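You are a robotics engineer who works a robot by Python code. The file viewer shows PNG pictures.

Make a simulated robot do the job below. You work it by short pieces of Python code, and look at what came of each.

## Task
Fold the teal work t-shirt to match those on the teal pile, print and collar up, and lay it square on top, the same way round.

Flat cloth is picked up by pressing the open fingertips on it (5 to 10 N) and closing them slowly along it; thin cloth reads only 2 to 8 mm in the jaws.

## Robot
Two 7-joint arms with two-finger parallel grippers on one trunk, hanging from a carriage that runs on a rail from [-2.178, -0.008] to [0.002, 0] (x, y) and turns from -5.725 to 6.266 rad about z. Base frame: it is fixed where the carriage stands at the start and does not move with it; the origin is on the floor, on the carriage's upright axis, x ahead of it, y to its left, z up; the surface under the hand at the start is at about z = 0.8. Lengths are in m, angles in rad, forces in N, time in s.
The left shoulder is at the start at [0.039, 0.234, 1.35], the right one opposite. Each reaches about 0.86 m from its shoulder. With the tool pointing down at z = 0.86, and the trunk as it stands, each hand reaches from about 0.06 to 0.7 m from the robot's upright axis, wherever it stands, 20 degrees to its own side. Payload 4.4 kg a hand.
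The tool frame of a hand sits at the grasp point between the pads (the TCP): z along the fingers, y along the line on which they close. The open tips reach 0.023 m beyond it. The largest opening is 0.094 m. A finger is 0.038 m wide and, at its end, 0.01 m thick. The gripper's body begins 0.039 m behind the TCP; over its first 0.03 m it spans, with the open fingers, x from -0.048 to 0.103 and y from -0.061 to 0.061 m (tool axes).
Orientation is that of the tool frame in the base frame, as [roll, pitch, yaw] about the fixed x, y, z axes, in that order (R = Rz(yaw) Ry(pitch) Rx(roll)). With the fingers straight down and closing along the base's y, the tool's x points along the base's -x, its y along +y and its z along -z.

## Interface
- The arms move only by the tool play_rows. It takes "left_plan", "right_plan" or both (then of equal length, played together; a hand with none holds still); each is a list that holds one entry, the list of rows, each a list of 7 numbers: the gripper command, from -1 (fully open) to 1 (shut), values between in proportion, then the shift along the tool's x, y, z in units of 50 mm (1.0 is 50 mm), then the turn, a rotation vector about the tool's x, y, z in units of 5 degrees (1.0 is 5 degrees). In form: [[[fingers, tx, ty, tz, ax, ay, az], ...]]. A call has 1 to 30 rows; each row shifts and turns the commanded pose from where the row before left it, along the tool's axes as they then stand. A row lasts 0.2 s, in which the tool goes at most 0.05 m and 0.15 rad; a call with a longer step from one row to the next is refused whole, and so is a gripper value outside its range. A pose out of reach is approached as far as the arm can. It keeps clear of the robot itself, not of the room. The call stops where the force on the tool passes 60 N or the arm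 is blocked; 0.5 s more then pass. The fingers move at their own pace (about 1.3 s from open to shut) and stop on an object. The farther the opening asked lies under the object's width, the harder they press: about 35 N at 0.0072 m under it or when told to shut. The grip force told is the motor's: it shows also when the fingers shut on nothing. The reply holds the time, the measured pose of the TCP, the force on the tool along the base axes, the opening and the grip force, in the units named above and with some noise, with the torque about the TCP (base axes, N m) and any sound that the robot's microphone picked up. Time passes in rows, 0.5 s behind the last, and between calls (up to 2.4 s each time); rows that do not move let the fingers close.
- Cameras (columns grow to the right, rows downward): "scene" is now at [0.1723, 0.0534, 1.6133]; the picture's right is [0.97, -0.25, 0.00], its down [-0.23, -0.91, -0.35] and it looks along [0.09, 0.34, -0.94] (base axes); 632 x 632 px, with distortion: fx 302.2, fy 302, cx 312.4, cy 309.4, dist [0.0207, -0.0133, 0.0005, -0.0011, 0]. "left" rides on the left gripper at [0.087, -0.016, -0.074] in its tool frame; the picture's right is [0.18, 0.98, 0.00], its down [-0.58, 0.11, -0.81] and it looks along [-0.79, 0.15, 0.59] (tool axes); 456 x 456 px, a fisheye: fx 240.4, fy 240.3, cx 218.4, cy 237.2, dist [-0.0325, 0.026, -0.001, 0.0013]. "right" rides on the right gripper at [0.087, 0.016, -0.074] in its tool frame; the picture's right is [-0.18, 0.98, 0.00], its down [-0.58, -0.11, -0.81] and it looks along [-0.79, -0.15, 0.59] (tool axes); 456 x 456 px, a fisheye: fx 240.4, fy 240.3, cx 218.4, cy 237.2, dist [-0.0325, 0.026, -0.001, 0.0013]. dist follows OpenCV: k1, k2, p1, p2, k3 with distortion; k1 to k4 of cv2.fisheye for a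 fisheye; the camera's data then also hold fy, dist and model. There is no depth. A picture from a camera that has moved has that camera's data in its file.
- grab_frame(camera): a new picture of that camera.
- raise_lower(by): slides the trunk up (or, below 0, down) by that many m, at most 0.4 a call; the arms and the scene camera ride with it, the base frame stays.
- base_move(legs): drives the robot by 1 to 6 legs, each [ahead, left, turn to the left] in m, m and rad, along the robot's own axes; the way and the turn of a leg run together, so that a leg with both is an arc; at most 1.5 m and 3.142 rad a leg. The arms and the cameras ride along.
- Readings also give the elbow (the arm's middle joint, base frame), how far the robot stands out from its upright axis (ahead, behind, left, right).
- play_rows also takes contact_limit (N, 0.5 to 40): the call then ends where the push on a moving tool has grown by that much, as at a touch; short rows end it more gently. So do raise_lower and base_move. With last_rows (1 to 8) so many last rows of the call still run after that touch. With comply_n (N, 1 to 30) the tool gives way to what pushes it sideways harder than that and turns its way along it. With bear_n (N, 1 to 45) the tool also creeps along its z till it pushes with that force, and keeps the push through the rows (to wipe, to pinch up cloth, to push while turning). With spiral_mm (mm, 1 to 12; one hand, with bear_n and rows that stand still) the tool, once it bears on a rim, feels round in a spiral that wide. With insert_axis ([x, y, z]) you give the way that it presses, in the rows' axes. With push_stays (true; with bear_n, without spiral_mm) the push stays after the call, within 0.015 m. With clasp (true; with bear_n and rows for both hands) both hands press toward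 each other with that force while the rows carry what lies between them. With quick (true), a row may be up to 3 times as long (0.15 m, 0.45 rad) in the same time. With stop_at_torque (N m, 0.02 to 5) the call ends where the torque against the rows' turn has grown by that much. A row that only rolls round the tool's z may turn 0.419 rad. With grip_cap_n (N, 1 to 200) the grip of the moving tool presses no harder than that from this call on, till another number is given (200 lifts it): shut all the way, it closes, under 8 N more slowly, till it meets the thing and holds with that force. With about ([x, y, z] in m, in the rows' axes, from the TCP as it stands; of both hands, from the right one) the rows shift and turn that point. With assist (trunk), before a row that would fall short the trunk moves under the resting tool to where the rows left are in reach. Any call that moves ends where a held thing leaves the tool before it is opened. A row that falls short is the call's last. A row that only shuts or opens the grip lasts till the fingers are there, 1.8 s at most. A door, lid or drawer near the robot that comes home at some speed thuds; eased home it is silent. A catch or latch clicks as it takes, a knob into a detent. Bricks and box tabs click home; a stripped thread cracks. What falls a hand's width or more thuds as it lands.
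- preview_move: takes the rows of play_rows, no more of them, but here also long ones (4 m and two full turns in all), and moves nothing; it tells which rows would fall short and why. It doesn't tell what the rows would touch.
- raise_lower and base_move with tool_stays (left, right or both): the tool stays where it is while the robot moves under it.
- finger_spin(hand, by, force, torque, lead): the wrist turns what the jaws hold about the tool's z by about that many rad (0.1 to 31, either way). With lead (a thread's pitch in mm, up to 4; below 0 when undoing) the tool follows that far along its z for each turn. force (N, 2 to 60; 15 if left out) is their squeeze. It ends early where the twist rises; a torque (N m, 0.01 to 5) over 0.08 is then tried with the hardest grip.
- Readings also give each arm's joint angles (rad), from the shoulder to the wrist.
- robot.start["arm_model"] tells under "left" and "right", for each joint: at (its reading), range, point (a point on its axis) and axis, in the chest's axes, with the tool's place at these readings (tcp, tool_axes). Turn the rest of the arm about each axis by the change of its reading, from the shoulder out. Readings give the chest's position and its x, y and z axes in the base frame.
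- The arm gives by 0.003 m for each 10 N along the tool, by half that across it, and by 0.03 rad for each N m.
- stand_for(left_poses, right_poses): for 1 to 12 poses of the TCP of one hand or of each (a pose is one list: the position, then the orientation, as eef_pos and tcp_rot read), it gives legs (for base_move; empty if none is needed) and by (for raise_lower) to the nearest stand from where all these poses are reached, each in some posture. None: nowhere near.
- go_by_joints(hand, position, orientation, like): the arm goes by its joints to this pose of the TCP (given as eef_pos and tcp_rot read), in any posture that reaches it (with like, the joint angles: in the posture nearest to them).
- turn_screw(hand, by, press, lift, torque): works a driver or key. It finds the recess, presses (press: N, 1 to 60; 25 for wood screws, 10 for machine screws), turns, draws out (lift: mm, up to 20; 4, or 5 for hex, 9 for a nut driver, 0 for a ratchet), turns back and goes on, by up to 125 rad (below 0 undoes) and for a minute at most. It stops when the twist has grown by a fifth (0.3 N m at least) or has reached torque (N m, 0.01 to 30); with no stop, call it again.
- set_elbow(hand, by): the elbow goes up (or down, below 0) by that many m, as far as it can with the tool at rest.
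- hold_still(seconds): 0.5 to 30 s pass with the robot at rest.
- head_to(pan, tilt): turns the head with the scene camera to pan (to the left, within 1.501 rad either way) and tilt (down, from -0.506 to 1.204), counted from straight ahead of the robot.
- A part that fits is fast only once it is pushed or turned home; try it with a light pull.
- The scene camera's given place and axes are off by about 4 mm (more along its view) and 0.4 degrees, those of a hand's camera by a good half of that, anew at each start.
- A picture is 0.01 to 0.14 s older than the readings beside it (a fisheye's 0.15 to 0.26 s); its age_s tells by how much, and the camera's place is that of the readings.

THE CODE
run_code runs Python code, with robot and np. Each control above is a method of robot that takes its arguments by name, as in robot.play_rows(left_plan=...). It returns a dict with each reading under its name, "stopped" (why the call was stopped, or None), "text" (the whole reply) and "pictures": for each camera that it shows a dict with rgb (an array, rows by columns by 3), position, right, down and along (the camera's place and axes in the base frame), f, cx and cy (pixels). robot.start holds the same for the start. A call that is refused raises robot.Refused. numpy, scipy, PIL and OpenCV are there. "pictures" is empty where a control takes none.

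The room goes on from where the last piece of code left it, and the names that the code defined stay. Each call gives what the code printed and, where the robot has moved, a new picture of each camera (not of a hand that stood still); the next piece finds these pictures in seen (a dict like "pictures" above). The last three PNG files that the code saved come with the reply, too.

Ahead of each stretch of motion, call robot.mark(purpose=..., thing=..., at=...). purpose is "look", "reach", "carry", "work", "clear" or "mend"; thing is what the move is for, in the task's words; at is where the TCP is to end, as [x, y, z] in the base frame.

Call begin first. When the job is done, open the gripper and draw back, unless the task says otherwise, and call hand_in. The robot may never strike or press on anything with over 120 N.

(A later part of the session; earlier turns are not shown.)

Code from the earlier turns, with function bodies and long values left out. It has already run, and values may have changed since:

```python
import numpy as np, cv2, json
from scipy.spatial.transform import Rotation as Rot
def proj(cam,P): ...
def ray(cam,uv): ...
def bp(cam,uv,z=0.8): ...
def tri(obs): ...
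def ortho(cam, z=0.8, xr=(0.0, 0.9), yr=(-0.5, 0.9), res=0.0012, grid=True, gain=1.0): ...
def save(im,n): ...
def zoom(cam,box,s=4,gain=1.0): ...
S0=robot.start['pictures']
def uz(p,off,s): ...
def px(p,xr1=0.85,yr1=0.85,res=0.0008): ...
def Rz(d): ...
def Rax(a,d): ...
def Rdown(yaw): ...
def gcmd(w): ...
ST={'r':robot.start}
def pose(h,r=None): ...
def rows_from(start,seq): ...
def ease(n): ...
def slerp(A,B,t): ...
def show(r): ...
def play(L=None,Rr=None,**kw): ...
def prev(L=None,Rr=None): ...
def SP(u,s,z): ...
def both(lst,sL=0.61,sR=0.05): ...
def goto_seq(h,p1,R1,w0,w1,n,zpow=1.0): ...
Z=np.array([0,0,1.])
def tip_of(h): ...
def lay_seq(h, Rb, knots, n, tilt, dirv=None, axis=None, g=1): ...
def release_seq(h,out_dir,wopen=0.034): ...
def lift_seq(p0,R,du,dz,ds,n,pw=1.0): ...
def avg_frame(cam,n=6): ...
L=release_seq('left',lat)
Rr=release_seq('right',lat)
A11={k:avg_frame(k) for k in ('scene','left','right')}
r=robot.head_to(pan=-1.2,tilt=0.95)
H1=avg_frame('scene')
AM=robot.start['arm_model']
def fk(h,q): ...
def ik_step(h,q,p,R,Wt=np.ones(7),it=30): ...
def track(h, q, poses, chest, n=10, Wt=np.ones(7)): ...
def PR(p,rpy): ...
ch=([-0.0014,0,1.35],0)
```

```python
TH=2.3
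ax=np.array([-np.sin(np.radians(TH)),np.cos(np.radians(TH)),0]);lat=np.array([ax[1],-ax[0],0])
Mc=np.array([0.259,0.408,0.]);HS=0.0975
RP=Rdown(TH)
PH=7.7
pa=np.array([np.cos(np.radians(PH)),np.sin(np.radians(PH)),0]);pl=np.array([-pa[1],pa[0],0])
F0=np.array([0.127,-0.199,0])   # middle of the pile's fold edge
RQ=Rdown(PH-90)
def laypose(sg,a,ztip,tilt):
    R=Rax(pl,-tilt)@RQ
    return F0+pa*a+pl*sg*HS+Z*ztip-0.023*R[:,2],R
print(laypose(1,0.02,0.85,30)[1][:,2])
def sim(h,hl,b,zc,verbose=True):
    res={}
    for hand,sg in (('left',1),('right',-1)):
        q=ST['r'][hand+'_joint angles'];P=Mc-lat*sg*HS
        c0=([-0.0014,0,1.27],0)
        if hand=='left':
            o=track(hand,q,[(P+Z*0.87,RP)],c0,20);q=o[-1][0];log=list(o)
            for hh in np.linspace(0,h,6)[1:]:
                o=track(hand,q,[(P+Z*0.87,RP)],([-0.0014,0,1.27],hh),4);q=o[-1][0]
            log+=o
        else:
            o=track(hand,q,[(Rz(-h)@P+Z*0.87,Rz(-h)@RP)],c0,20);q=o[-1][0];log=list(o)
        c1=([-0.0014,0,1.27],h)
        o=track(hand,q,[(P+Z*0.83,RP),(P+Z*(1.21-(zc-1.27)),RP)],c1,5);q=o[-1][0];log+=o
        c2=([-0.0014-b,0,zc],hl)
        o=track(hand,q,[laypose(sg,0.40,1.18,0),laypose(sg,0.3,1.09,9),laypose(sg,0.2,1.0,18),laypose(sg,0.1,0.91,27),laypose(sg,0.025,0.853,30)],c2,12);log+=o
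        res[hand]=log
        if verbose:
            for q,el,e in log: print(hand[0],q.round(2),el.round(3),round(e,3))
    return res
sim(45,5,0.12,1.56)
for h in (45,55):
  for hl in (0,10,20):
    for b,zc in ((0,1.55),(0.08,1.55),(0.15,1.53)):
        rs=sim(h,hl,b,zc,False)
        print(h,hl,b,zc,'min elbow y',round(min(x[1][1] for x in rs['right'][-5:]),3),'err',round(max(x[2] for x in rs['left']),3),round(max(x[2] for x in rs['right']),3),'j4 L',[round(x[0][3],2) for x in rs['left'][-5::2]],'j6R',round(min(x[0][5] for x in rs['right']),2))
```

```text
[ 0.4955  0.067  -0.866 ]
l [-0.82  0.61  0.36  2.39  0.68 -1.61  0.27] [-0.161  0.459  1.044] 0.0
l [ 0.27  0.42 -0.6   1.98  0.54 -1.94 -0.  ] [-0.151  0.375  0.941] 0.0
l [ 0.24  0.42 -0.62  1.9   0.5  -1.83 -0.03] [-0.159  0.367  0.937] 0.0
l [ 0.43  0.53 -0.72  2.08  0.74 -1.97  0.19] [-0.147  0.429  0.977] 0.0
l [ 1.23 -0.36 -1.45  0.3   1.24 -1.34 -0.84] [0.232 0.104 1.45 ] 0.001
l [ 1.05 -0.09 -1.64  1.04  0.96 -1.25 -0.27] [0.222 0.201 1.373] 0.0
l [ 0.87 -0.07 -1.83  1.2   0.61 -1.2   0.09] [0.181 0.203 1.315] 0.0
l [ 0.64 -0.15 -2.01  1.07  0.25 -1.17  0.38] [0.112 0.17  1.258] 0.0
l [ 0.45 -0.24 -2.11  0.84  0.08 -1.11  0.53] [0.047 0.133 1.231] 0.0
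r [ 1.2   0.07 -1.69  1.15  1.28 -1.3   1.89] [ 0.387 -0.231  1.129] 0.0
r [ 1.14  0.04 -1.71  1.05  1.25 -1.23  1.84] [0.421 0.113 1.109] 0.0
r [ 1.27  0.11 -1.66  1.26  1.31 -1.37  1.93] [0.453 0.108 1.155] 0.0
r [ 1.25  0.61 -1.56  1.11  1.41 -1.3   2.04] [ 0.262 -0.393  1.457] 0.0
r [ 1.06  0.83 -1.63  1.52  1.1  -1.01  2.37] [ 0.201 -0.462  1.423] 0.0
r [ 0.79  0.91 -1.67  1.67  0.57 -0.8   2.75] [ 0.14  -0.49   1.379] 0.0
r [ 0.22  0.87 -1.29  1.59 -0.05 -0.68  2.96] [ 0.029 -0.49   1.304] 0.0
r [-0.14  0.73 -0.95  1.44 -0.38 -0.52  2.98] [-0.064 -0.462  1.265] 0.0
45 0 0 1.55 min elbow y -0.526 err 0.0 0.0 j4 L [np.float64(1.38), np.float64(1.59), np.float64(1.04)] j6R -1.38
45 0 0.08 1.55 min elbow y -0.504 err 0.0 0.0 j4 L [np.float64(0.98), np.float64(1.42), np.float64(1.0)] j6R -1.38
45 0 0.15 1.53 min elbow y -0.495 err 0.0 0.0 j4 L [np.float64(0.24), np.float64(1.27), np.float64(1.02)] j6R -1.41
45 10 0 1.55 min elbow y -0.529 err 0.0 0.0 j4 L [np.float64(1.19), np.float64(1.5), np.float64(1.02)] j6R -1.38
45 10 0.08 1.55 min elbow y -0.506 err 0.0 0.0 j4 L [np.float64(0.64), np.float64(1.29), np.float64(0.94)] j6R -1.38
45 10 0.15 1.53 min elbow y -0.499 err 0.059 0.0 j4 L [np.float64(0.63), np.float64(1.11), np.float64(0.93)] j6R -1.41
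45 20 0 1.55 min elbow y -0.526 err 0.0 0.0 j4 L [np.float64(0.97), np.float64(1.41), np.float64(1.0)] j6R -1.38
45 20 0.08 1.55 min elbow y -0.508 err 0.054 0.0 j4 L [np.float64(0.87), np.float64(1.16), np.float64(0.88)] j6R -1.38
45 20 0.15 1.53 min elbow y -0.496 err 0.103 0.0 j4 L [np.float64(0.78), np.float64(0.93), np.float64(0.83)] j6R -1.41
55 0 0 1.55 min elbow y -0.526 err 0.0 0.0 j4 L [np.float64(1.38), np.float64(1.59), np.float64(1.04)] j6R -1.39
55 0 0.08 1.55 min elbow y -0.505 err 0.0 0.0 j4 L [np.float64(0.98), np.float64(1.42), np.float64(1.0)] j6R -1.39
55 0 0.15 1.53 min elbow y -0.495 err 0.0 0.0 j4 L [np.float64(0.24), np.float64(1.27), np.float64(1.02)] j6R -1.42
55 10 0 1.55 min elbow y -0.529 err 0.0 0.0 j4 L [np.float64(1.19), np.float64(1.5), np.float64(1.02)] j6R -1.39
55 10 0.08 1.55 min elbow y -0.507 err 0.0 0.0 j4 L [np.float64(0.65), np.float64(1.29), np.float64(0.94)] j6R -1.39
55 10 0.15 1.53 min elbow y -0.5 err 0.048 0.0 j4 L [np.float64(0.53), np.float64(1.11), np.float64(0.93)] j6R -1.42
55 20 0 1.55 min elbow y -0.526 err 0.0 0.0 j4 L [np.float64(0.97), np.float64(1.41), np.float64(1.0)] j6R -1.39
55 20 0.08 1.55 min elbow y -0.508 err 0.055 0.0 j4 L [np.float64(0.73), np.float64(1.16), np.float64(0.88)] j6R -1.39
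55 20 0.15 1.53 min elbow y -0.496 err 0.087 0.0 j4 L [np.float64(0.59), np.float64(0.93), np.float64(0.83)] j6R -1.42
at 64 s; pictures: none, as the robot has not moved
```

```python
def swivel(h,q,dz):
    p,R,pts,_=fk(h,q);z0=pts[3][2];q=np.array(q,float);rg=np.array(AM[h]['range'])
    for _ in range(400):
        pp,RR_,pts,axs=fk(h,q)
        if pts[3][2]<=z0+dz: break
        J=np.vstack([np.cross(axs,pp-pts).T,axs.T]);n=np.linalg.svd(J)[2][-1]
        d=(fk(h,q+1e-3*n)[2][3][2]-pts[3][2])/1e-3
        if abs(d)<0.005: break
        q2,_=ik_step(h,q-np.sign(d)*0.02*n,p,R)
        if (q2<rg[:,0]+0.03).any() or (q2>rg[:,1]-0.03).any(): break
        q=q2
    return q
def sim2(h,hl,b,zc,dz,verbose=False):
    hand='right';sg=-1;q=ST['r'][hand+'_joint angles'];P=Mc-lat*sg*HS
    o=track(hand,q,[(Rz(-h)@P+Z*0.87,Rz(-h)@RP)],([-0.0014,0,1.27],0),20);q=swivel(hand,o[-1][0],dz)
    c1=([-0.0014,0,1.27],h)
    o=track(hand,q,[(P+Z*0.83,RP),(P+Z*(1.21-(zc-1.27)),RP)],c1,5);q=o[-1][0];log=list(o)
    c2=([-0.0014-b,0,zc],hl)
    log+=track(hand,q,[laypose(sg,0.40,1.18,0),laypose(sg,0.3,1.09,9),laypose(sg,0.2,1.0,18),laypose(sg,0.1,0.91,27),laypose(sg,0.025,0.853,30),laypose(sg,-0.01,0.90,30)],c2,12)
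    if verbose:
        for q,el,e in log: print(q.round(2),el.round(3),round(e,3))
    return log
for h in (45,60):
  for hl,b,zc in ((0,0.08,1.56),(0,0.12,1.56),(10,0.04,1.56),(-8,0.15,1.56),(0,0.08,1.6)):
    for dz in (-0.06,-0.10,-0.14):
        lg=sim2(h,hl,b,zc,dz)
        print(h,hl,b,zc,dz,'pick elbow z',lg[0][1][2].round(3),'min y',round(min(x[1][1] for x in lg[2:]),3),'err',round(max(x[2] for x in lg),3),'j6',round(min(x[0][5] for x in lg),2),'j2',round(min(x[0][1] for x in lg),2),'j7',round(max(x[0][6] for x in lg),2))
```

```text
45 0 0.08 1.56 -0.06 pick elbow z 1.055 min y -0.493 err 0.0 j6 -1.61 j2 0.03 j7 2.93
45 0 0.08 1.56 -0.1 pick elbow z 1.021 min y -0.448 err 0.0 j6 -1.77 j2 -0.03 j7 2.35
45 0 0.08 1.56 -0.14 pick elbow z 0.986 min y -0.287 err 0.0 j6 -1.93 j2 -0.28 j7 1.46
45 0 0.12 1.56 -0.06 pick elbow z 1.055 min y -0.488 err 0.0 j6 -1.61 j2 0.03 j7 2.82
45 0 0.12 1.56 -0.1 pick elbow z 1.021 min y -0.439 err 0.0 j6 -1.77 j2 -0.03 j7 2.3
45 0 0.12 1.56 -0.14 pick elbow z 0.986 min y -0.287 err 0.0 j6 -1.93 j2 -0.28 j7 1.46
45 10 0.04 1.56 -0.06 pick elbow z 1.055 min y -0.517 err 0.0 j6 -1.61 j2 0.03 j7 2.98
45 10 0.04 1.56 -0.1 pick elbow z 1.021 min y -0.479 err 0.0 j6 -1.79 j2 -0.03 j7 2.5
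45 10 0.04 1.56 -0.14 pick elbow z 0.986 min y -0.395 err 0.0 j6 -1.96 j2 -0.28 j7 1.87
45 -8 0.15 1.56 -0.06 pick elbow z 1.055 min y -0.472 err 0.005 j6 -1.61 j2 -0.03 j7 2.57
45 -8 0.15 1.56 -0.1 pick elbow z 1.021 min y -0.429 err 0.005 j6 -1.77 j2 -0.05 j7 2.16
45 -8 0.15 1.56 -0.14 pick elbow z 0.986 min y -0.285 err 0.005 j6 -1.93 j2 -0.28 j7 1.44
45 0 0.08 1.6 -0.06 pick elbow z 1.055 min y -0.474 err 0.0 j6 -1.54 j2 0.03 j7 2.89
45 0 0.08 1.6 -0.1 pick elbow z 1.021 min y -0.435 err 0.0 j6 -1.68 j2 -0.03 j7 2.32
45 0 0.08 1.6 -0.14 pick elbow z 0.986 min y -0.296 err 0.0 j6 -1.83 j2 -0.27 j7 1.47
60 0 0.08 1.56 -0.06 pick elbow z 1.054 min y -0.497 err 0.0 j6 -1.6 j2 0.39 j7 2.98
60 0 0.08 1.56 -0.1 pick elbow z 1.019 min y -0.476 err 0.0 j6 -1.74 j2 0.34 j7 2.68
60 0 0.08 1.56 -0.14 pick elbow z 0.982 min y -0.425 err 0.0 j6 -1.9 j2 0.23 j7 2.16
60 0 0.12 1.56 -0.06 pick elbow z 1.054 min y -0.494 err 0.0 j6 -1.6 j2 0.39 j7 2.91
60 0 0.12 1.56 -0.1 pick elbow z 1.019 min y -0.468 err 0.0 j6 -1.74 j2 0.34 j7 2.59
60 0 0.12 1.56 -0.14 pick elbow z 0.982 min y -0.417 err 0.0 j6 -1.9 j2 0.23 j7 2.12
60 10 0.04 1.56 -0.06 pick elbow z 1.054 min y -0.518 err 0.0 j6 -1.6 j2 0.39 j7 2.98
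60 10 0.04 1.56 -0.1 pick elbow z 1.019 min y -0.508 err 0.0 j6 -1.74 j2 0.34 j7 2.98
60 10 0.04 1.56 -0.14 pick elbow z 0.982 min y -0.452 err 0.0 j6 -1.9 j2 0.23 j7 2.23
60 -8 0.15 1.56 -0.06 pick elbow z 1.054 min y -0.294 err 0.172 j6 -1.6 j2 -0.09 j7 2.02
60 -8 0.15 1.56 -0.1 pick elbow z 1.019 min y -0.296 err 0.172 j6 -1.74 j2 -0.09 j7 1.93
60 -8 0.15 1.56 -0.14 pick elbow z 0.982 min y -0.31 err 0.163 j6 -1.9 j2 -0.1 j7 1.76
60 0 0.08 1.6 -0.06 pick elbow z 1.054 min y -0.478 err 0.0 j6 -1.53 j2 0.39 j7 2.97
60 0 0.08 1.6 -0.1 pick elbow z 1.019 min y -0.46 err 0.0 j6 -1.66 j2 0.34 j7 2.62
60 0 0.08 1.6 -0.14 pick elbow z 0.982 min y -0.413 err 0.0 j6 -1.8 j2 0.23 j7 2.13
at 64 s; pictures: none, as the robot has not moved
```

```python
h=45
PLp=Mc-lat*HS;PRp=Mc+lat*HS
c0=([-0.0014,0,1.2705],0)
def rot_axis(p,d): 
    o=np.array([-0.0015,-0.0,0]);return Rz(d)@(p-o)+o
pre=rot_axis(PRp,-h)+Z*0.89
q0=np.array(ST['r']['right_joint angles'])
q=track('right',q0,[(pre,Rz(-h)@RP)],c0,20)[-1][0]
for dz in (-0.135,-0.145):
    qt=swivel('right',q,dz);print(qt.round(3),fk('right',qt)[2][3]+c0[0])
    c1=([-0.0014,0,1.27],h)
    for hl,b,zc in ((0,0,1.58),(0,0.08,1.58),(0,0.08,1.6)):
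        o=track('right',qt,[(PRp+Z*0.83,RP),(PRp+Z*(1.22-(zc-1.27)),RP)],c1,5);c2=([-0.0014-b,0,zc],hl)
        o+=track('right',o[-1][0],[laypose(-1,0.40,1.19,0),laypose(-1,0.3,1.09,9),laypose(-1,0.2,1.0,18),laypose(-1,0.1,0.91,27),laypose(-1,0.025,0.853,30),laypose(-1,-0.01,0.90,30)],c2,12)
        ol=sim(45,hl,b,zc,False)['left']
        print(dz,hl,b,zc,'elbow y',[round(float(x[1][1]),2) for x in o[2:]],'j6',round(min(x[0][5] for x in o),2),'err',round(max(x[2] for x in o),3),'| left j4',[round(float(x[0][3]),2) for x in ol[-5:]],round(max(x[2] for x in ol),3))
qt=swivel('right',q,-0.14)
for t in np.linspace(0,1,6):
    p,R,pts,_=fk('right',q0+(qt-q0)*t);print((p+c0[0]).round(3),(pts[3]+c0[0]).round(3),R[:,2].round(2))
print(pre,Rot.from_matrix(Rz(-h)@RP).as_euler('xyz'))
```

```text
[ 0.707 -0.113 -0.728  1.201  0.389 -1.806  1.487] [ 0.2965 -0.1715  1.0045]
-0.135 0 0 1.58 elbow y [-0.33, -0.36, -0.37, -0.36, -0.34, -0.36] j6 -1.96 err 0.0 | left j4 [1.33, 1.53, 1.49, 1.21, 0.85] 0.0
-0.135 0 0.08 1.58 elbow y [-0.31, -0.35, -0.36, -0.36, -0.35, -0.36] j6 -1.86 err 0.0 | left j4 [0.91, 1.26, 1.31, 1.1, 0.8] 0.0
-0.135 0 0.08 1.6 elbow y [-0.31, -0.34, -0.36, -0.36, -0.34, -0.36] j6 -1.81 err 0.0 | left j4 [0.86, 1.2, 1.24, 0.99, 0.61] 0.0
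[ 0.642 -0.198 -0.566  1.201  0.197 -1.841  1.367] [ 0.2776 -0.1443  0.9949]
-0.145 0 0 1.58 elbow y [-0.32, -0.35, -0.36, -0.35, -0.34, -0.35] j6 -1.98 err 0.0 | left j4 [1.33, 1.53, 1.49, 1.21, 0.85] 0.0
-0.145 0 0.08 1.58 elbow y [-0.28, -0.3, -0.31, -0.31, -0.32, -0.32] j6 -1.89 err 0.0 | left j4 [0.91, 1.26, 1.31, 1.1, 0.8] 0.0
-0.145 0 0.08 1.6 elbow y [-0.28, -0.3, -0.31, -0.31, -0.32, -0.32] j6 -1.84 err 0.0 | left j4 [0.86, 1.2, 1.24, 0.99, 0.61] 0.0
[0.429 0.122 0.89 ] [ 0.371 -0.159  1.113] [-0.5  -0.02 -0.86]
[0.442 0.134 0.895] [ 0.358 -0.157  1.089] [-0.4   0.02 -0.92]
[0.464 0.135 0.901] [ 0.344 -0.157  1.065] [-0.28  0.06 -0.96]
[0.492 0.121 0.904] [ 0.327 -0.157  1.043] [-0.17  0.09 -0.98]
[0.521 0.089 0.901] [ 0.309 -0.159  1.021] [-0.06  0.07 -1.  ]
[0.543 0.038 0.89 ] [ 0.289 -0.161  1.   ] [ 0.  0. -1.]
[0.5429 0.0382 0.89  ] [3.1416 0.     2.3963]
at 64 s; pictures: none, as the robot has not moved
```

```python
qt=swivel('right',q,-0.149);print(qt)
W3=0.068
L=goto_seq('left',PLp+Z*0.872,RP,0.046,W3,16,1.5)
print(prev(L)['text'])
robot.mark(purpose='reach',thing='teal work t-shirt, half-fold line',at=[float(PLp[0]),float(PLp[1]),0.872])
r=play(L);show(r)
robot.mark(purpose='reach',thing='teal work t-shirt, half-fold line',at=[float(PRp[0]),float(PRp[1]),0.89])
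r=robot.go_by_joints(hand='right',position=[float(v) for v in pre],orientation=[float(v) for v in Rot.from_matrix(Rz(-h)@RP).as_euler('xyz')],like=[float(v) for v in qt]);ST['r']=r
r=robot.head_to(pan=0.0,tilt=1.2);ST['r']=r;show(r)
```

```text
[ 0.6    -0.2718 -0.4396  1.2013  0.0415 -1.8522  1.2676]
every row is in reach
stopped None
clock 67.5
left_eef_pos [0.162, 0.404, 0.8722]
left_tcp_rot [3.14, 0.004, -3.101]
left_ft_force [-0.1, -0.4, -0.9]
left_grip_width 0.0668
left_gripper_force 0.1
left_joint angles [-0.864, 0.712, 0.33, 2.398, 0.702, -1.534, 0.361]
left_elbow [-0.153, 0.487, 1.069]
right_eef_pos [0.4292, 0.1218, 0.8897]
right_tcp_rot [2.613, 0.002, -1.531]
right_ft_force [-0.4, 1.4, -0.3]
right_grip_width 0.0458
right_gripper_force 0.1
right_joint angles [1.131, -0.119, -1.63, 1.03, 1.674, -1.574, -0.461]
right_elbow [0.371, -0.159, 1.113]
robot x, y, heading [-0.0015, -0.0054, -0.004]
chest position [-0.0014, 0.0001, 1.271]
stopped None
clock 72.0
left_eef_pos [0.1624, 0.4039, 0.8721]
left_tcp_rot [3.142, 0.004, -3.103]
left_ft_force [0.4, -1.3, -1.2]
left_grip_width 0.0668
left_gripper_force 0.0
left_joint angles [-0.864, 0.714, 0.332, 2.398, 0.707, -1.536, 0.36]
left_elbow [-0.152, 0.487, 1.068]
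right_eef_pos [0.5433, 0.0382, 0.8898]
right_tcp_rot [3.14, -0.004, 2.395]
right_ft_force [-1.7, 1.0, -2.0]
right_grip_width 0.0458
right_gripper_force 0.1
right_joint angles [0.597, -0.283, -0.421, 1.199, 0.024, -1.852, 1.255]
right_elbow [0.262, -0.118, 0.992]
robot x, y, heading [-0.0015, -0.0054, -0.004]
chest position [-0.0014, -0.0, 1.2701]
at 72 s; pictures: scene, right, left
```

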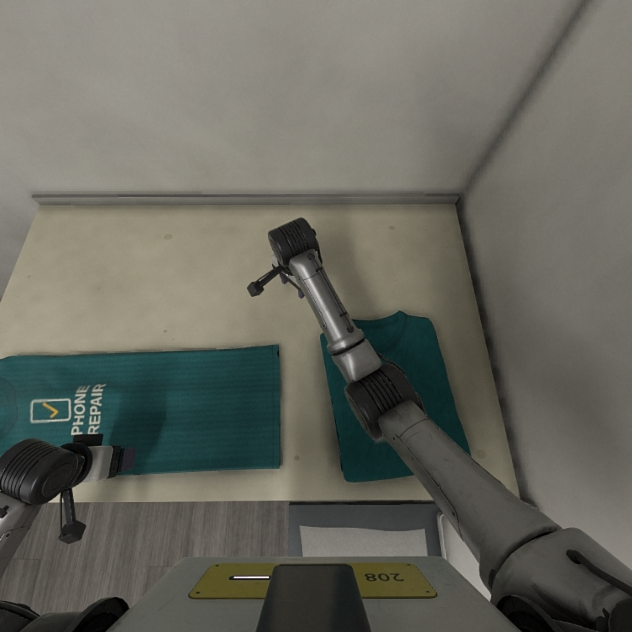

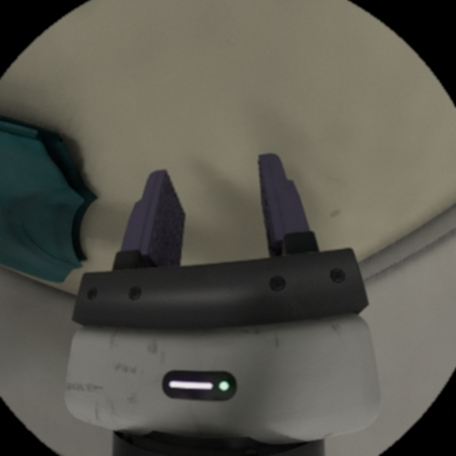

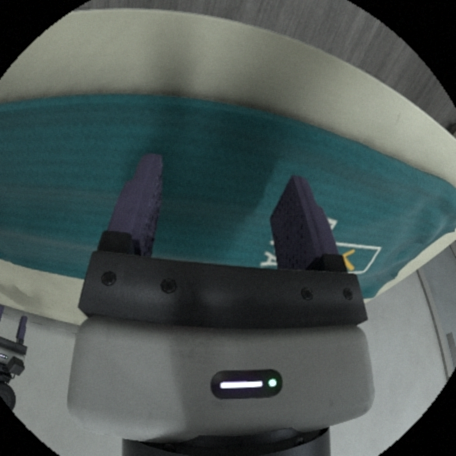

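```python
A12={k:avg_frame(k) for k in ('scene','left','right')}
save(zoom(A12['right'],(0,100,120,300),6,2.5),'z1.png')
save(zoom(A12['scene'],(300,290,490,500),5,2.0),'z2.png')
save(ortho(A12['scene'],0.807,(0.0,0.55),(0.0,0.85),0.0008,gain=1.8),'o3.png')
```

```text
at 72 s; pictures: z1.png, z2.png, o3.png
```

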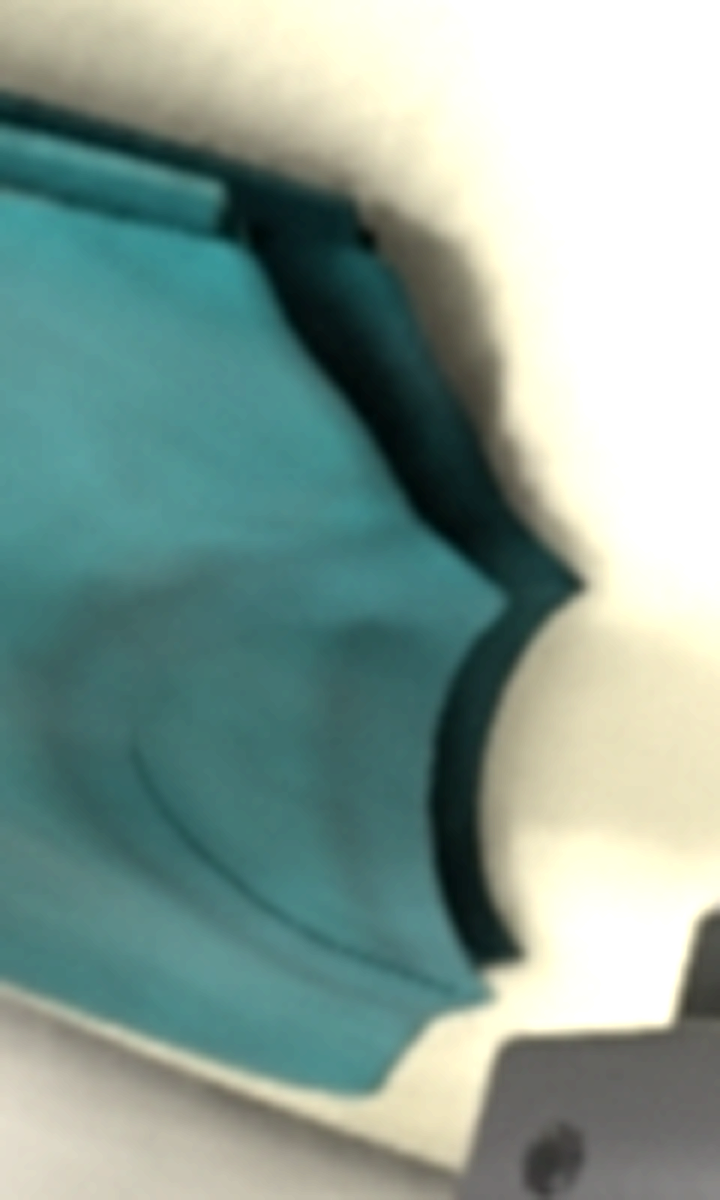

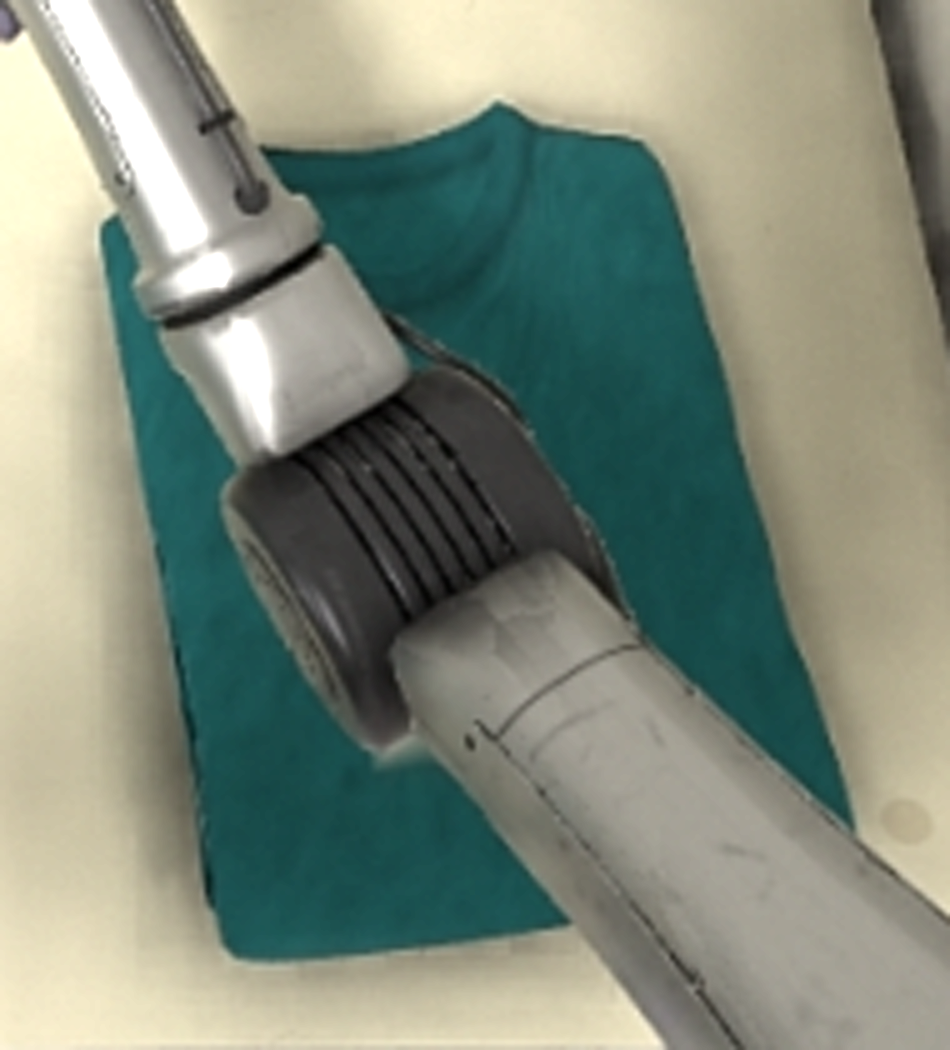

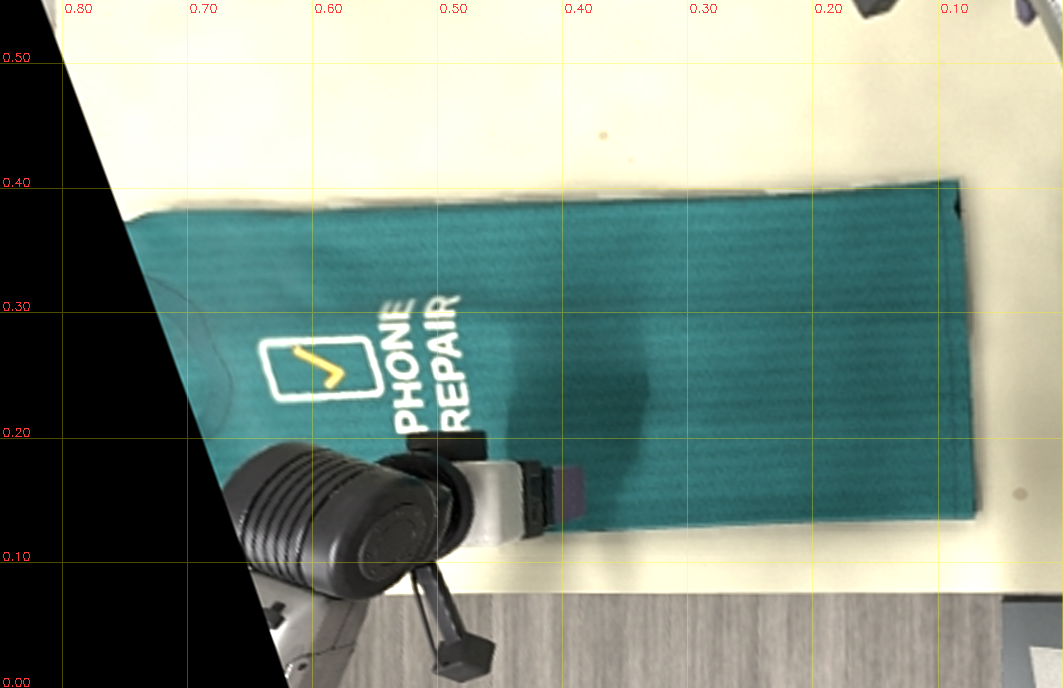

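```python
cr=A12['right'];cs=A12['scene']
print('colR',tri([(cr,uz((496,996),(0,100),6)),(cs,uz((498,101),(300,290),5)),(S0['scene'],uz((812,452),(280,400),4))]))
print('colL top',tri([(cr,uz((508,600),(0,100),6)),(S0['scene'],uz((670,183),(280,400),4))]))
print('colL low',tri([(cr,uz((590,587),(0,100),6)),(S0['scene'],uz((683,200),(280,400),4))]))
print('shL',tri([(cr,uz((245,243),(0,100),6)),(S0['scene'],uz((572,105),(280,400),4)),(cs,uz((102,222),(300,290),5))]))
print('shR',tri([(cr,uz((368,1095),(0,100),6)),(cs,uz((648,143),(300,290),5))]))
print('neck',tri([(cr,uz((45,720),(0,100),6)),(S0['scene'],uz((572,345),(280,400),4))]))
robot.mark(purpose='reach',thing='teal work t-shirt, half-fold line',at=[float(PRp[0]),float(PRp[1]),0.89])
r=robot.base_move(legs=[[0,0,float(np.radians(44))]],tool_stays='left');ST['r']=r;show(r)
```

```text
colR (array([ 0.4929, -0.2235,  0.8164]), [array([0.7, 0.8]), array([0.6, 0. ]), array([-1.1, -0.9])])
colL top (array([ 0.471 , -0.0778,  0.8171]), [array([0.6, 1. ]), array([-0.5, -0.1])])
colL low (array([ 0.4825, -0.092 ,  0.7963]), [array([0.7, 1.1]), array([-0.6, -0.1])])
shL (array([ 0.4245, -0.0192,  0.8314]), [array([1.6, 4.4]), array([-1.4, -0.8]), array([0. , 0.1])])
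shR (array([ 0.465 , -0.2894,  0.829 ]), [array([0.3, 0.3]), array([-0.1,  0.3])])
neck (array([ 0.3824, -0.1412,  0.8338]), [array([-1.7, -2.6]), array([1.7, 0.7])])
stopped None
clock 79.5
left_eef_pos [0.1666, 0.4017, 0.8719]
left_tcp_rot [3.14, 0.003, -3.105]
left_ft_force [-0.2, 0.2, -0.8]
left_grip_width 0.0668
left_gripper_force 0.0
left_joint angles [0.293, 0.473, -0.634, 2.002, 0.586, -1.908, 0.066]
left_elbow [-0.15, 0.394, 0.95]
right_eef_pos [0.3682, 0.4019, 0.89]
right_tcp_rot [3.14, -0.002, -3.131]
right_ft_force [-0.6, -0.9, -0.2]
right_grip_width 0.0458
right_gripper_force 0.0
right_joint angles [0.62, -0.236, -0.501, 1.201, 0.119, -1.848, 1.318]
right_elbow [0.287, 0.091, 0.993]
robot x, y, heading [-0.0022, -0.0009, 0.755]
chest position [-0.0013, -0.0, 1.2701]
at 80 s; pictures: scene, right, left
```

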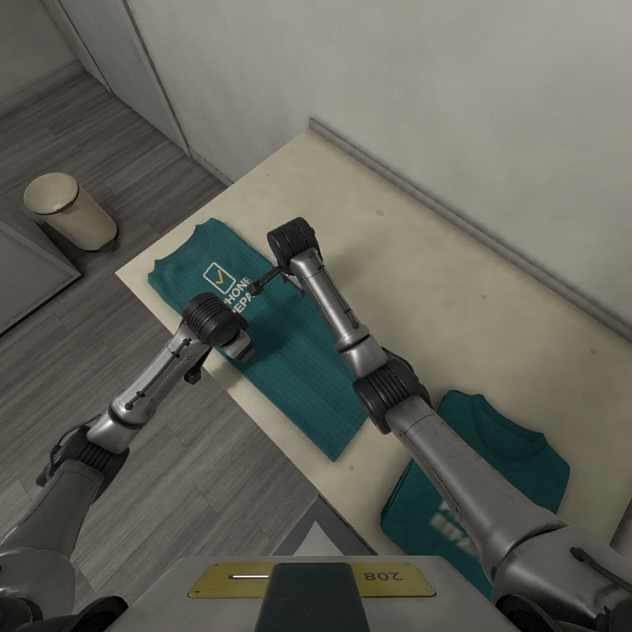

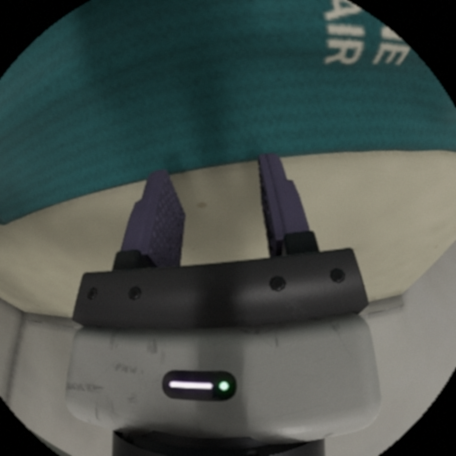

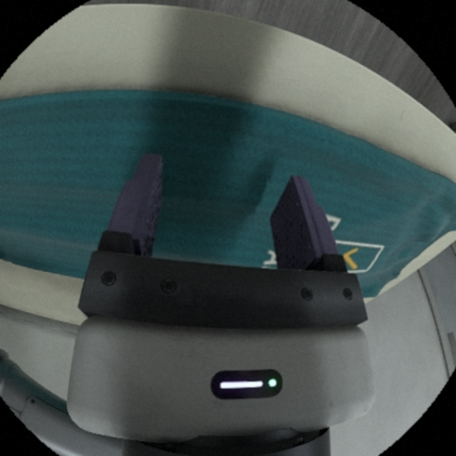

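```python
A13={k:avg_frame(k) for k in ('scene','left','right')}
print(ST['r']['chest axes'])
save(ortho(A13['scene'],0.807,(0.0,0.55),(0.0,0.85),0.0008,gain=1.8),'o3.png')
save(ortho(A13['left'],0.807,(0.05,0.45),(0.2,0.6),0.0005,gain=1.8),'o1.png')
save(ortho(A13['right'],0.812,(0.1,0.5),(0.2,0.6),0.0005,gain=1.8),'o2.png')
```

```text
[[0.7266, 0.687, 0.0], [-0.687, 0.7266, -0.0001], [-0.0001, 0.0, 1.0]]
at 80 s; pictures: o3.png, o1.png, o2.png
```

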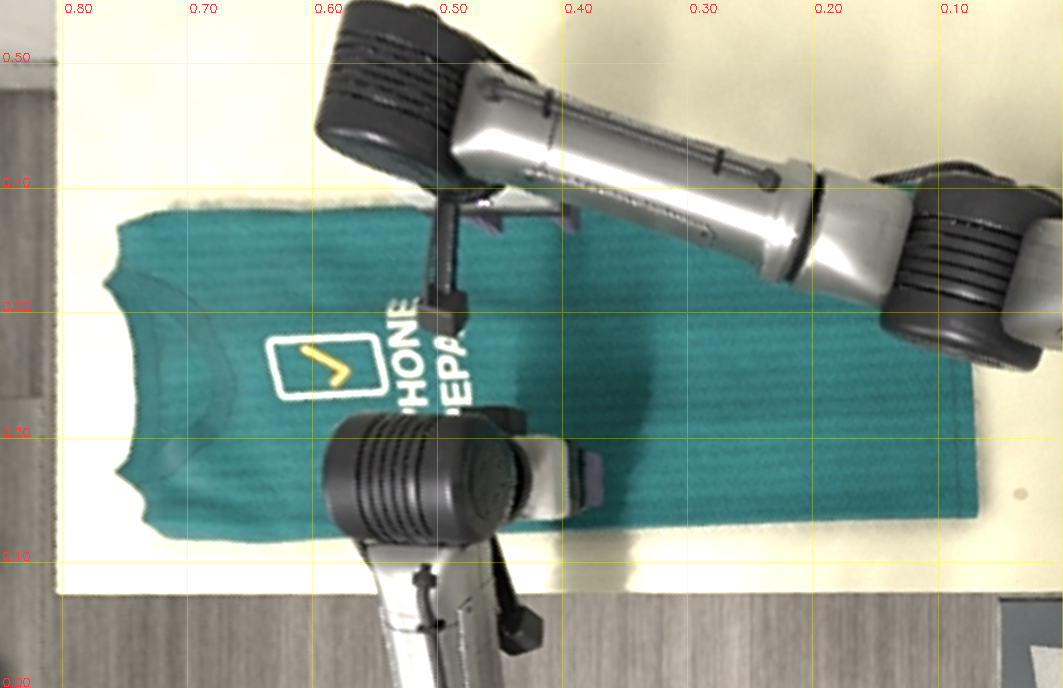

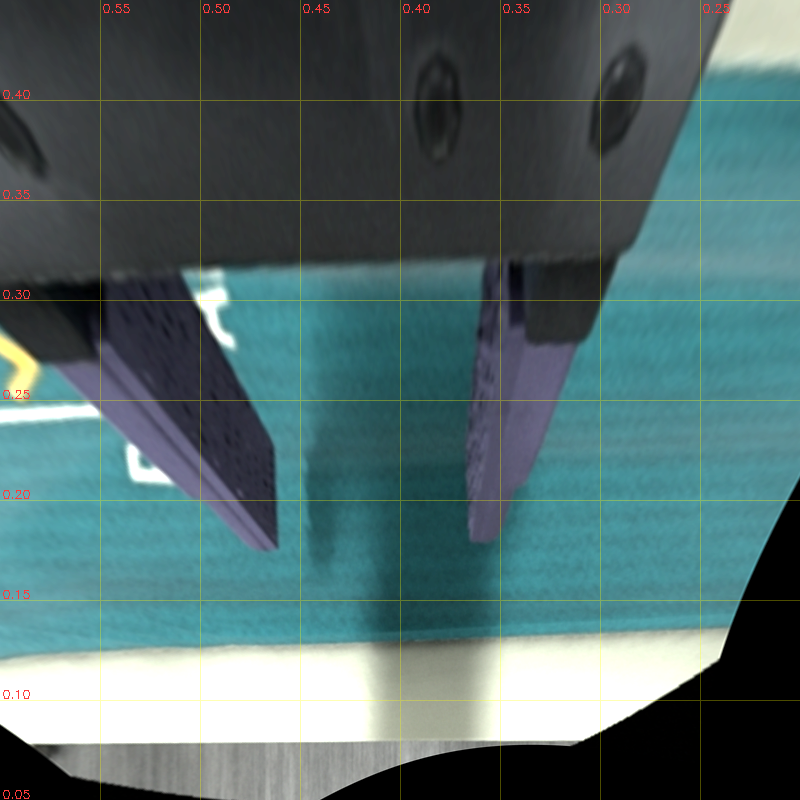

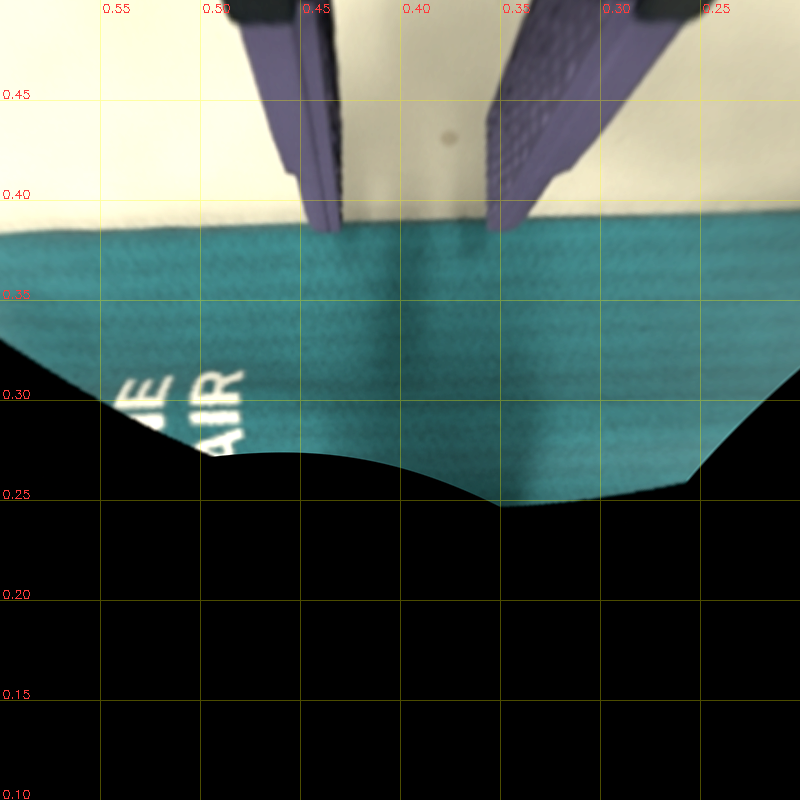

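```python
Mc=np.array([0.259,0.409,0.]);HS=0.096
PLp=Mc-lat*HS;PRp=Mc+lat*HS
L=goto_seq('left',PLp+Z*0.841,RP,W3,W3,6,1.2);Rr=goto_seq('right',PRp+Z*0.843,RP,0.046,W3,6,1.2)
t=prev(L,Rr)['text'];print(t)
if 'every row' in t:
    robot.mark(purpose='reach',thing='teal work t-shirt, half-fold line',at=[float(PLp[0]),float(PLp[1]),0.829])
    r=play(L,Rr)
    g=gcmd(W3);rows=[[g,0,0,0.08,0,0,0]]+[[g,0,0,0,0,0,0]]*7
    r=robot.play_rows(left_plan=[rows],right_plan=[rows],bear_n=8);ST['r']=r;show(r)
```

```text
every row is in reach
stopped None
clock 83.0
left_eef_pos [0.163, 0.4056, 0.8275]
left_tcp_rot [3.14, 0.003, -3.105]
left_ft_force [-1.2, -1.0, 8.2]
left_grip_width 0.0668
left_gripper_force 0.0
left_joint angles [0.284, 0.515, -0.712, 1.911, 0.583, -1.756, 0.072]
left_elbow [-0.163, 0.399, 0.954]
right_eef_pos [0.355, 0.4139, 0.8277]
right_tcp_rot [3.138, 0.002, -3.105]
right_ft_force [-2.4, -3.9, 7.8]
right_grip_width 0.0661
right_gripper_force 0.1
right_joint angles [0.62, -0.253, -0.548, 1.005, 0.129, -1.653, 1.318]
right_elbow [0.28, 0.095, 0.993]
robot x, y, heading [-0.0022, -0.0009, 0.755]
chest position [-0.0013, 0.0003, 1.2696]
at 83 s; pictures: scene, right, left
```

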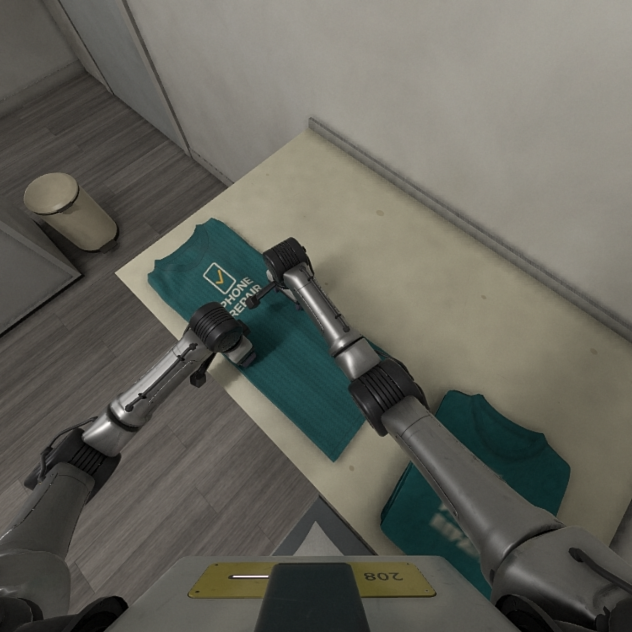

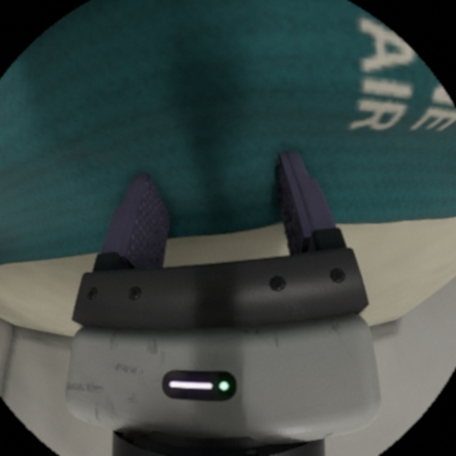

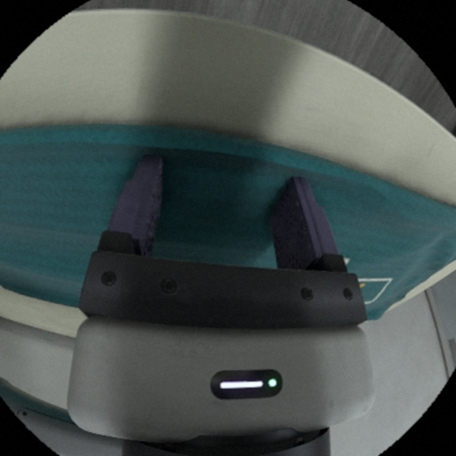

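```python
robot.mark(purpose='work',thing='teal work t-shirt, pinch half-fold line',at=[float(PLp[0]),float(PLp[1]),0.828])
rows=[[g,0,0,0,0,0,0]]+[[gcmd(w),0,0,0,0,0,0] for w in (0.060,0.052,0.044,0.036,0.028,0.020)]+[[1,0,0,0,0,0,0]]*2
r=robot.play_rows(left_plan=[rows],right_plan=[rows],bear_n=8);ST['r']=r;show(r)
```

```text
stopped stopped in row 7 (left hand): the held thing left the tool; the commanded pose is now the measured one
clock 86.8
left_eef_pos [0.1643, 0.4064, 0.8285]
left_tcp_rot [-3.142, 0.002, -3.1]
left_ft_force [1.4, -0.7, 2.3]
left_grip_width 0.0175
left_gripper_force 0.7
left_joint angles [0.288, 0.513, -0.709, 1.909, 0.585, -1.761, 0.077]
left_elbow [-0.161, 0.4, 0.954]
right_eef_pos [0.3553, 0.4156, 0.8284]
right_tcp_rot [3.136, 0.002, -3.098]
right_ft_force [-0.1, -2.0, 2.7]
right_grip_width 0.0171
right_gripper_force 1.4
right_joint angles [0.623, -0.255, -0.546, 1.0, 0.129, -1.649, 1.309]
right_elbow [0.28, 0.096, 0.994]
robot x, y, heading [-0.0022, -0.0009, 0.755]
chest position [-0.0012, 0.0002, 1.2691]
at 87 s; pictures: scene, right, left
```

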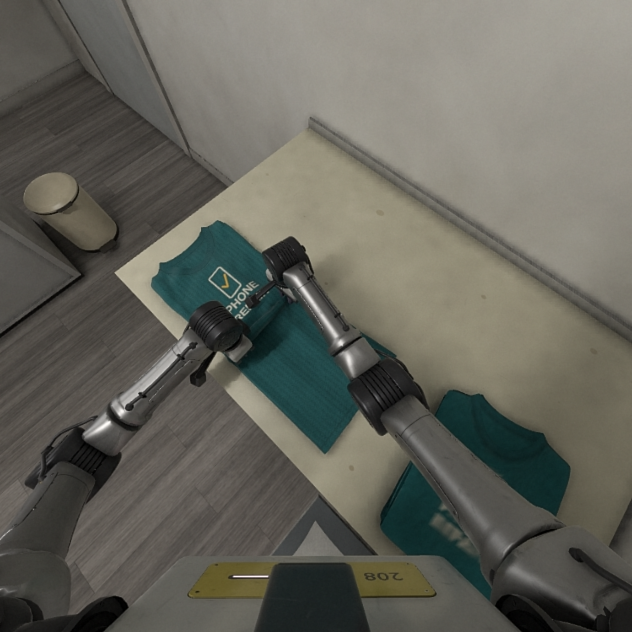

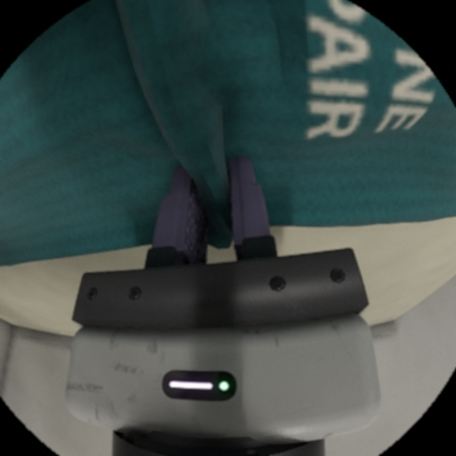

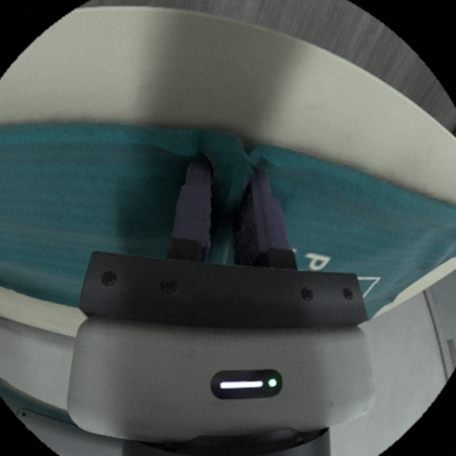

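```python
S14=dict(seen)
save(zoom(S14['left'],(140,100,320,280),5,2.3),'z1.png')
gg=gcmd(0.0173)
rows=[[gg,0,0,0,0,0,0]]*2+[[1,0,0,0,0,0,0]]*2
r=robot.play_rows(left_plan=[rows],right_plan=[rows],bear_n=7);ST['r']=r;show(r)
```

```text
stopped None
clock 92.6
left_eef_pos [0.1647, 0.4071, 0.8275]
left_tcp_rot [3.136, 0.009, -3.1]
left_ft_force [-1.3, -0.8, 8.2]
left_grip_width 0.0073
left_gripper_force 17.9
left_joint angles [0.286, 0.513, -0.712, 1.909, 0.578, -1.751, 0.075]
left_elbow [-0.162, 0.399, 0.954]
right_eef_pos [0.3552, 0.4167, 0.8277]
right_tcp_rot [3.133, 0.002, -3.094]
right_ft_force [-0.2, -0.3, 7.4]
right_grip_width 0.0077
right_gripper_force 23.4
right_joint angles [0.623, -0.257, -0.546, 0.997, 0.129, -1.644, 1.306]
right_elbow [0.28, 0.096, 0.994]
robot x, y, heading [-0.0022, -0.0009, 0.755]
chest position [-0.0011, 0.0008, 1.2695]
at 93 s; pictures: scene, right, left, z1.png
```

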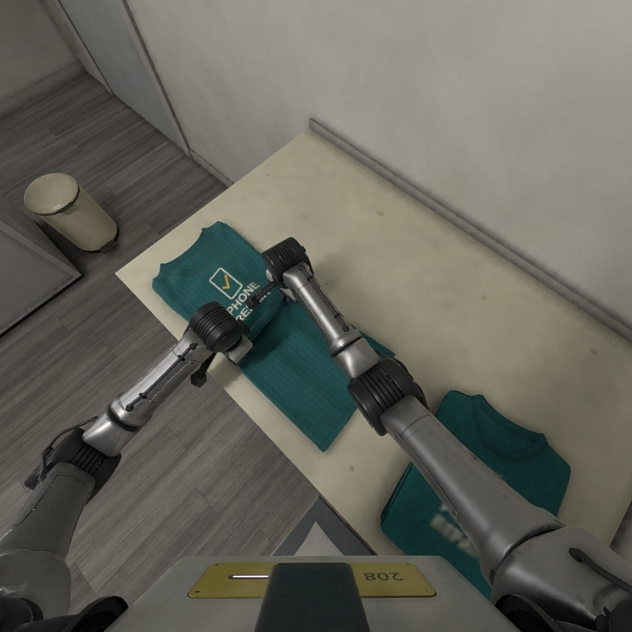

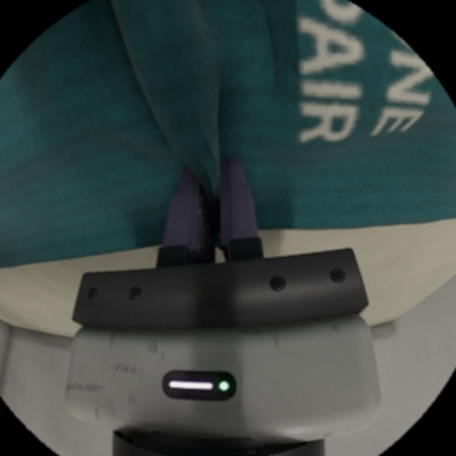

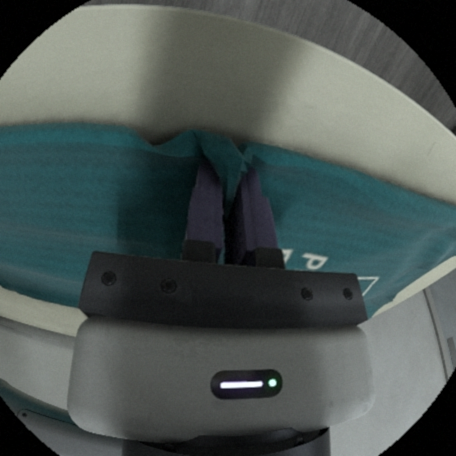

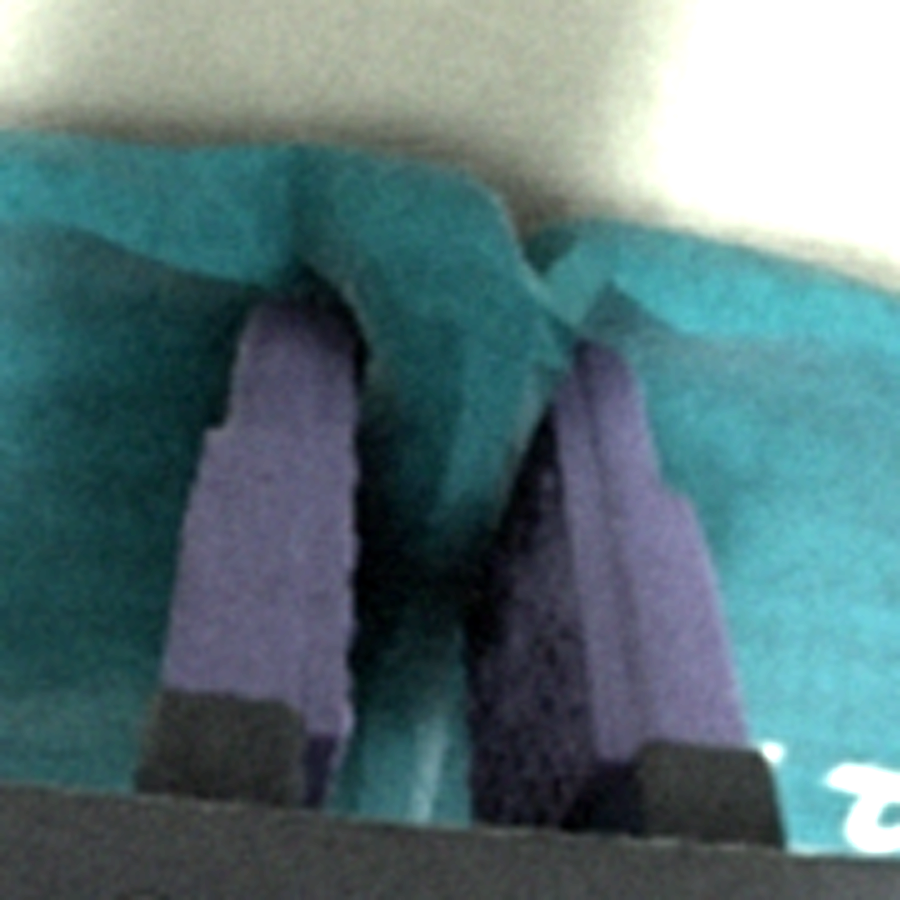

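```python
S15=dict(seen)
save(ortho(S15['scene'],0.807,(0.0,0.55),(0.0,0.85),0.0008,gain=1.8),'o3.png')
pL0,_=pose('left');pR0,_=pose('right')
L=[(pL0+Z*0.055*t-lat*0.001*t,RP,1) for t in ease(5)];Rr=[(pR0+Z*0.055*t+lat*0.001*t,RP,1) for t in ease(5)]
print(prev(L,Rr)['text'])
robot.mark(purpose='carry',thing='teal work t-shirt',at=[float(pL0[0]),float(pL0[1]),1.213])
r=play(L,Rr);show(r)
```

```text
every row is in reach
stopped None
clock 94.1
left_eef_pos [0.1635, 0.4055, 0.8788]
left_tcp_rot [-3.136, -0.004, -3.1]
left_ft_force [-0.2, -0.5, -2.2]
left_grip_width 0.007
left_gripper_force 16.7
left_joint angles [0.386, 0.571, -0.752, 2.012, 0.709, -1.848, 0.182]
left_elbow [-0.155, 0.43, 0.975]
right_eef_pos [0.3567, 0.4151, 0.8795]
right_tcp_rot [-3.136, -0.005, -3.107]
right_ft_force [-1.5, 0.3, -0.4]
right_grip_width 0.0073
right_gripper_force 23.1
right_joint angles [0.663, -0.227, -0.588, 1.121, 0.204, -1.794, 1.365]
right_elbow [0.296, 0.097, 1.001]
robot x, y, heading [-0.0022, -0.0009, 0.755]
chest position [-0.0014, -0.0001, 1.2696]
at 94 s; pictures: scene, right, left, o3.png
```

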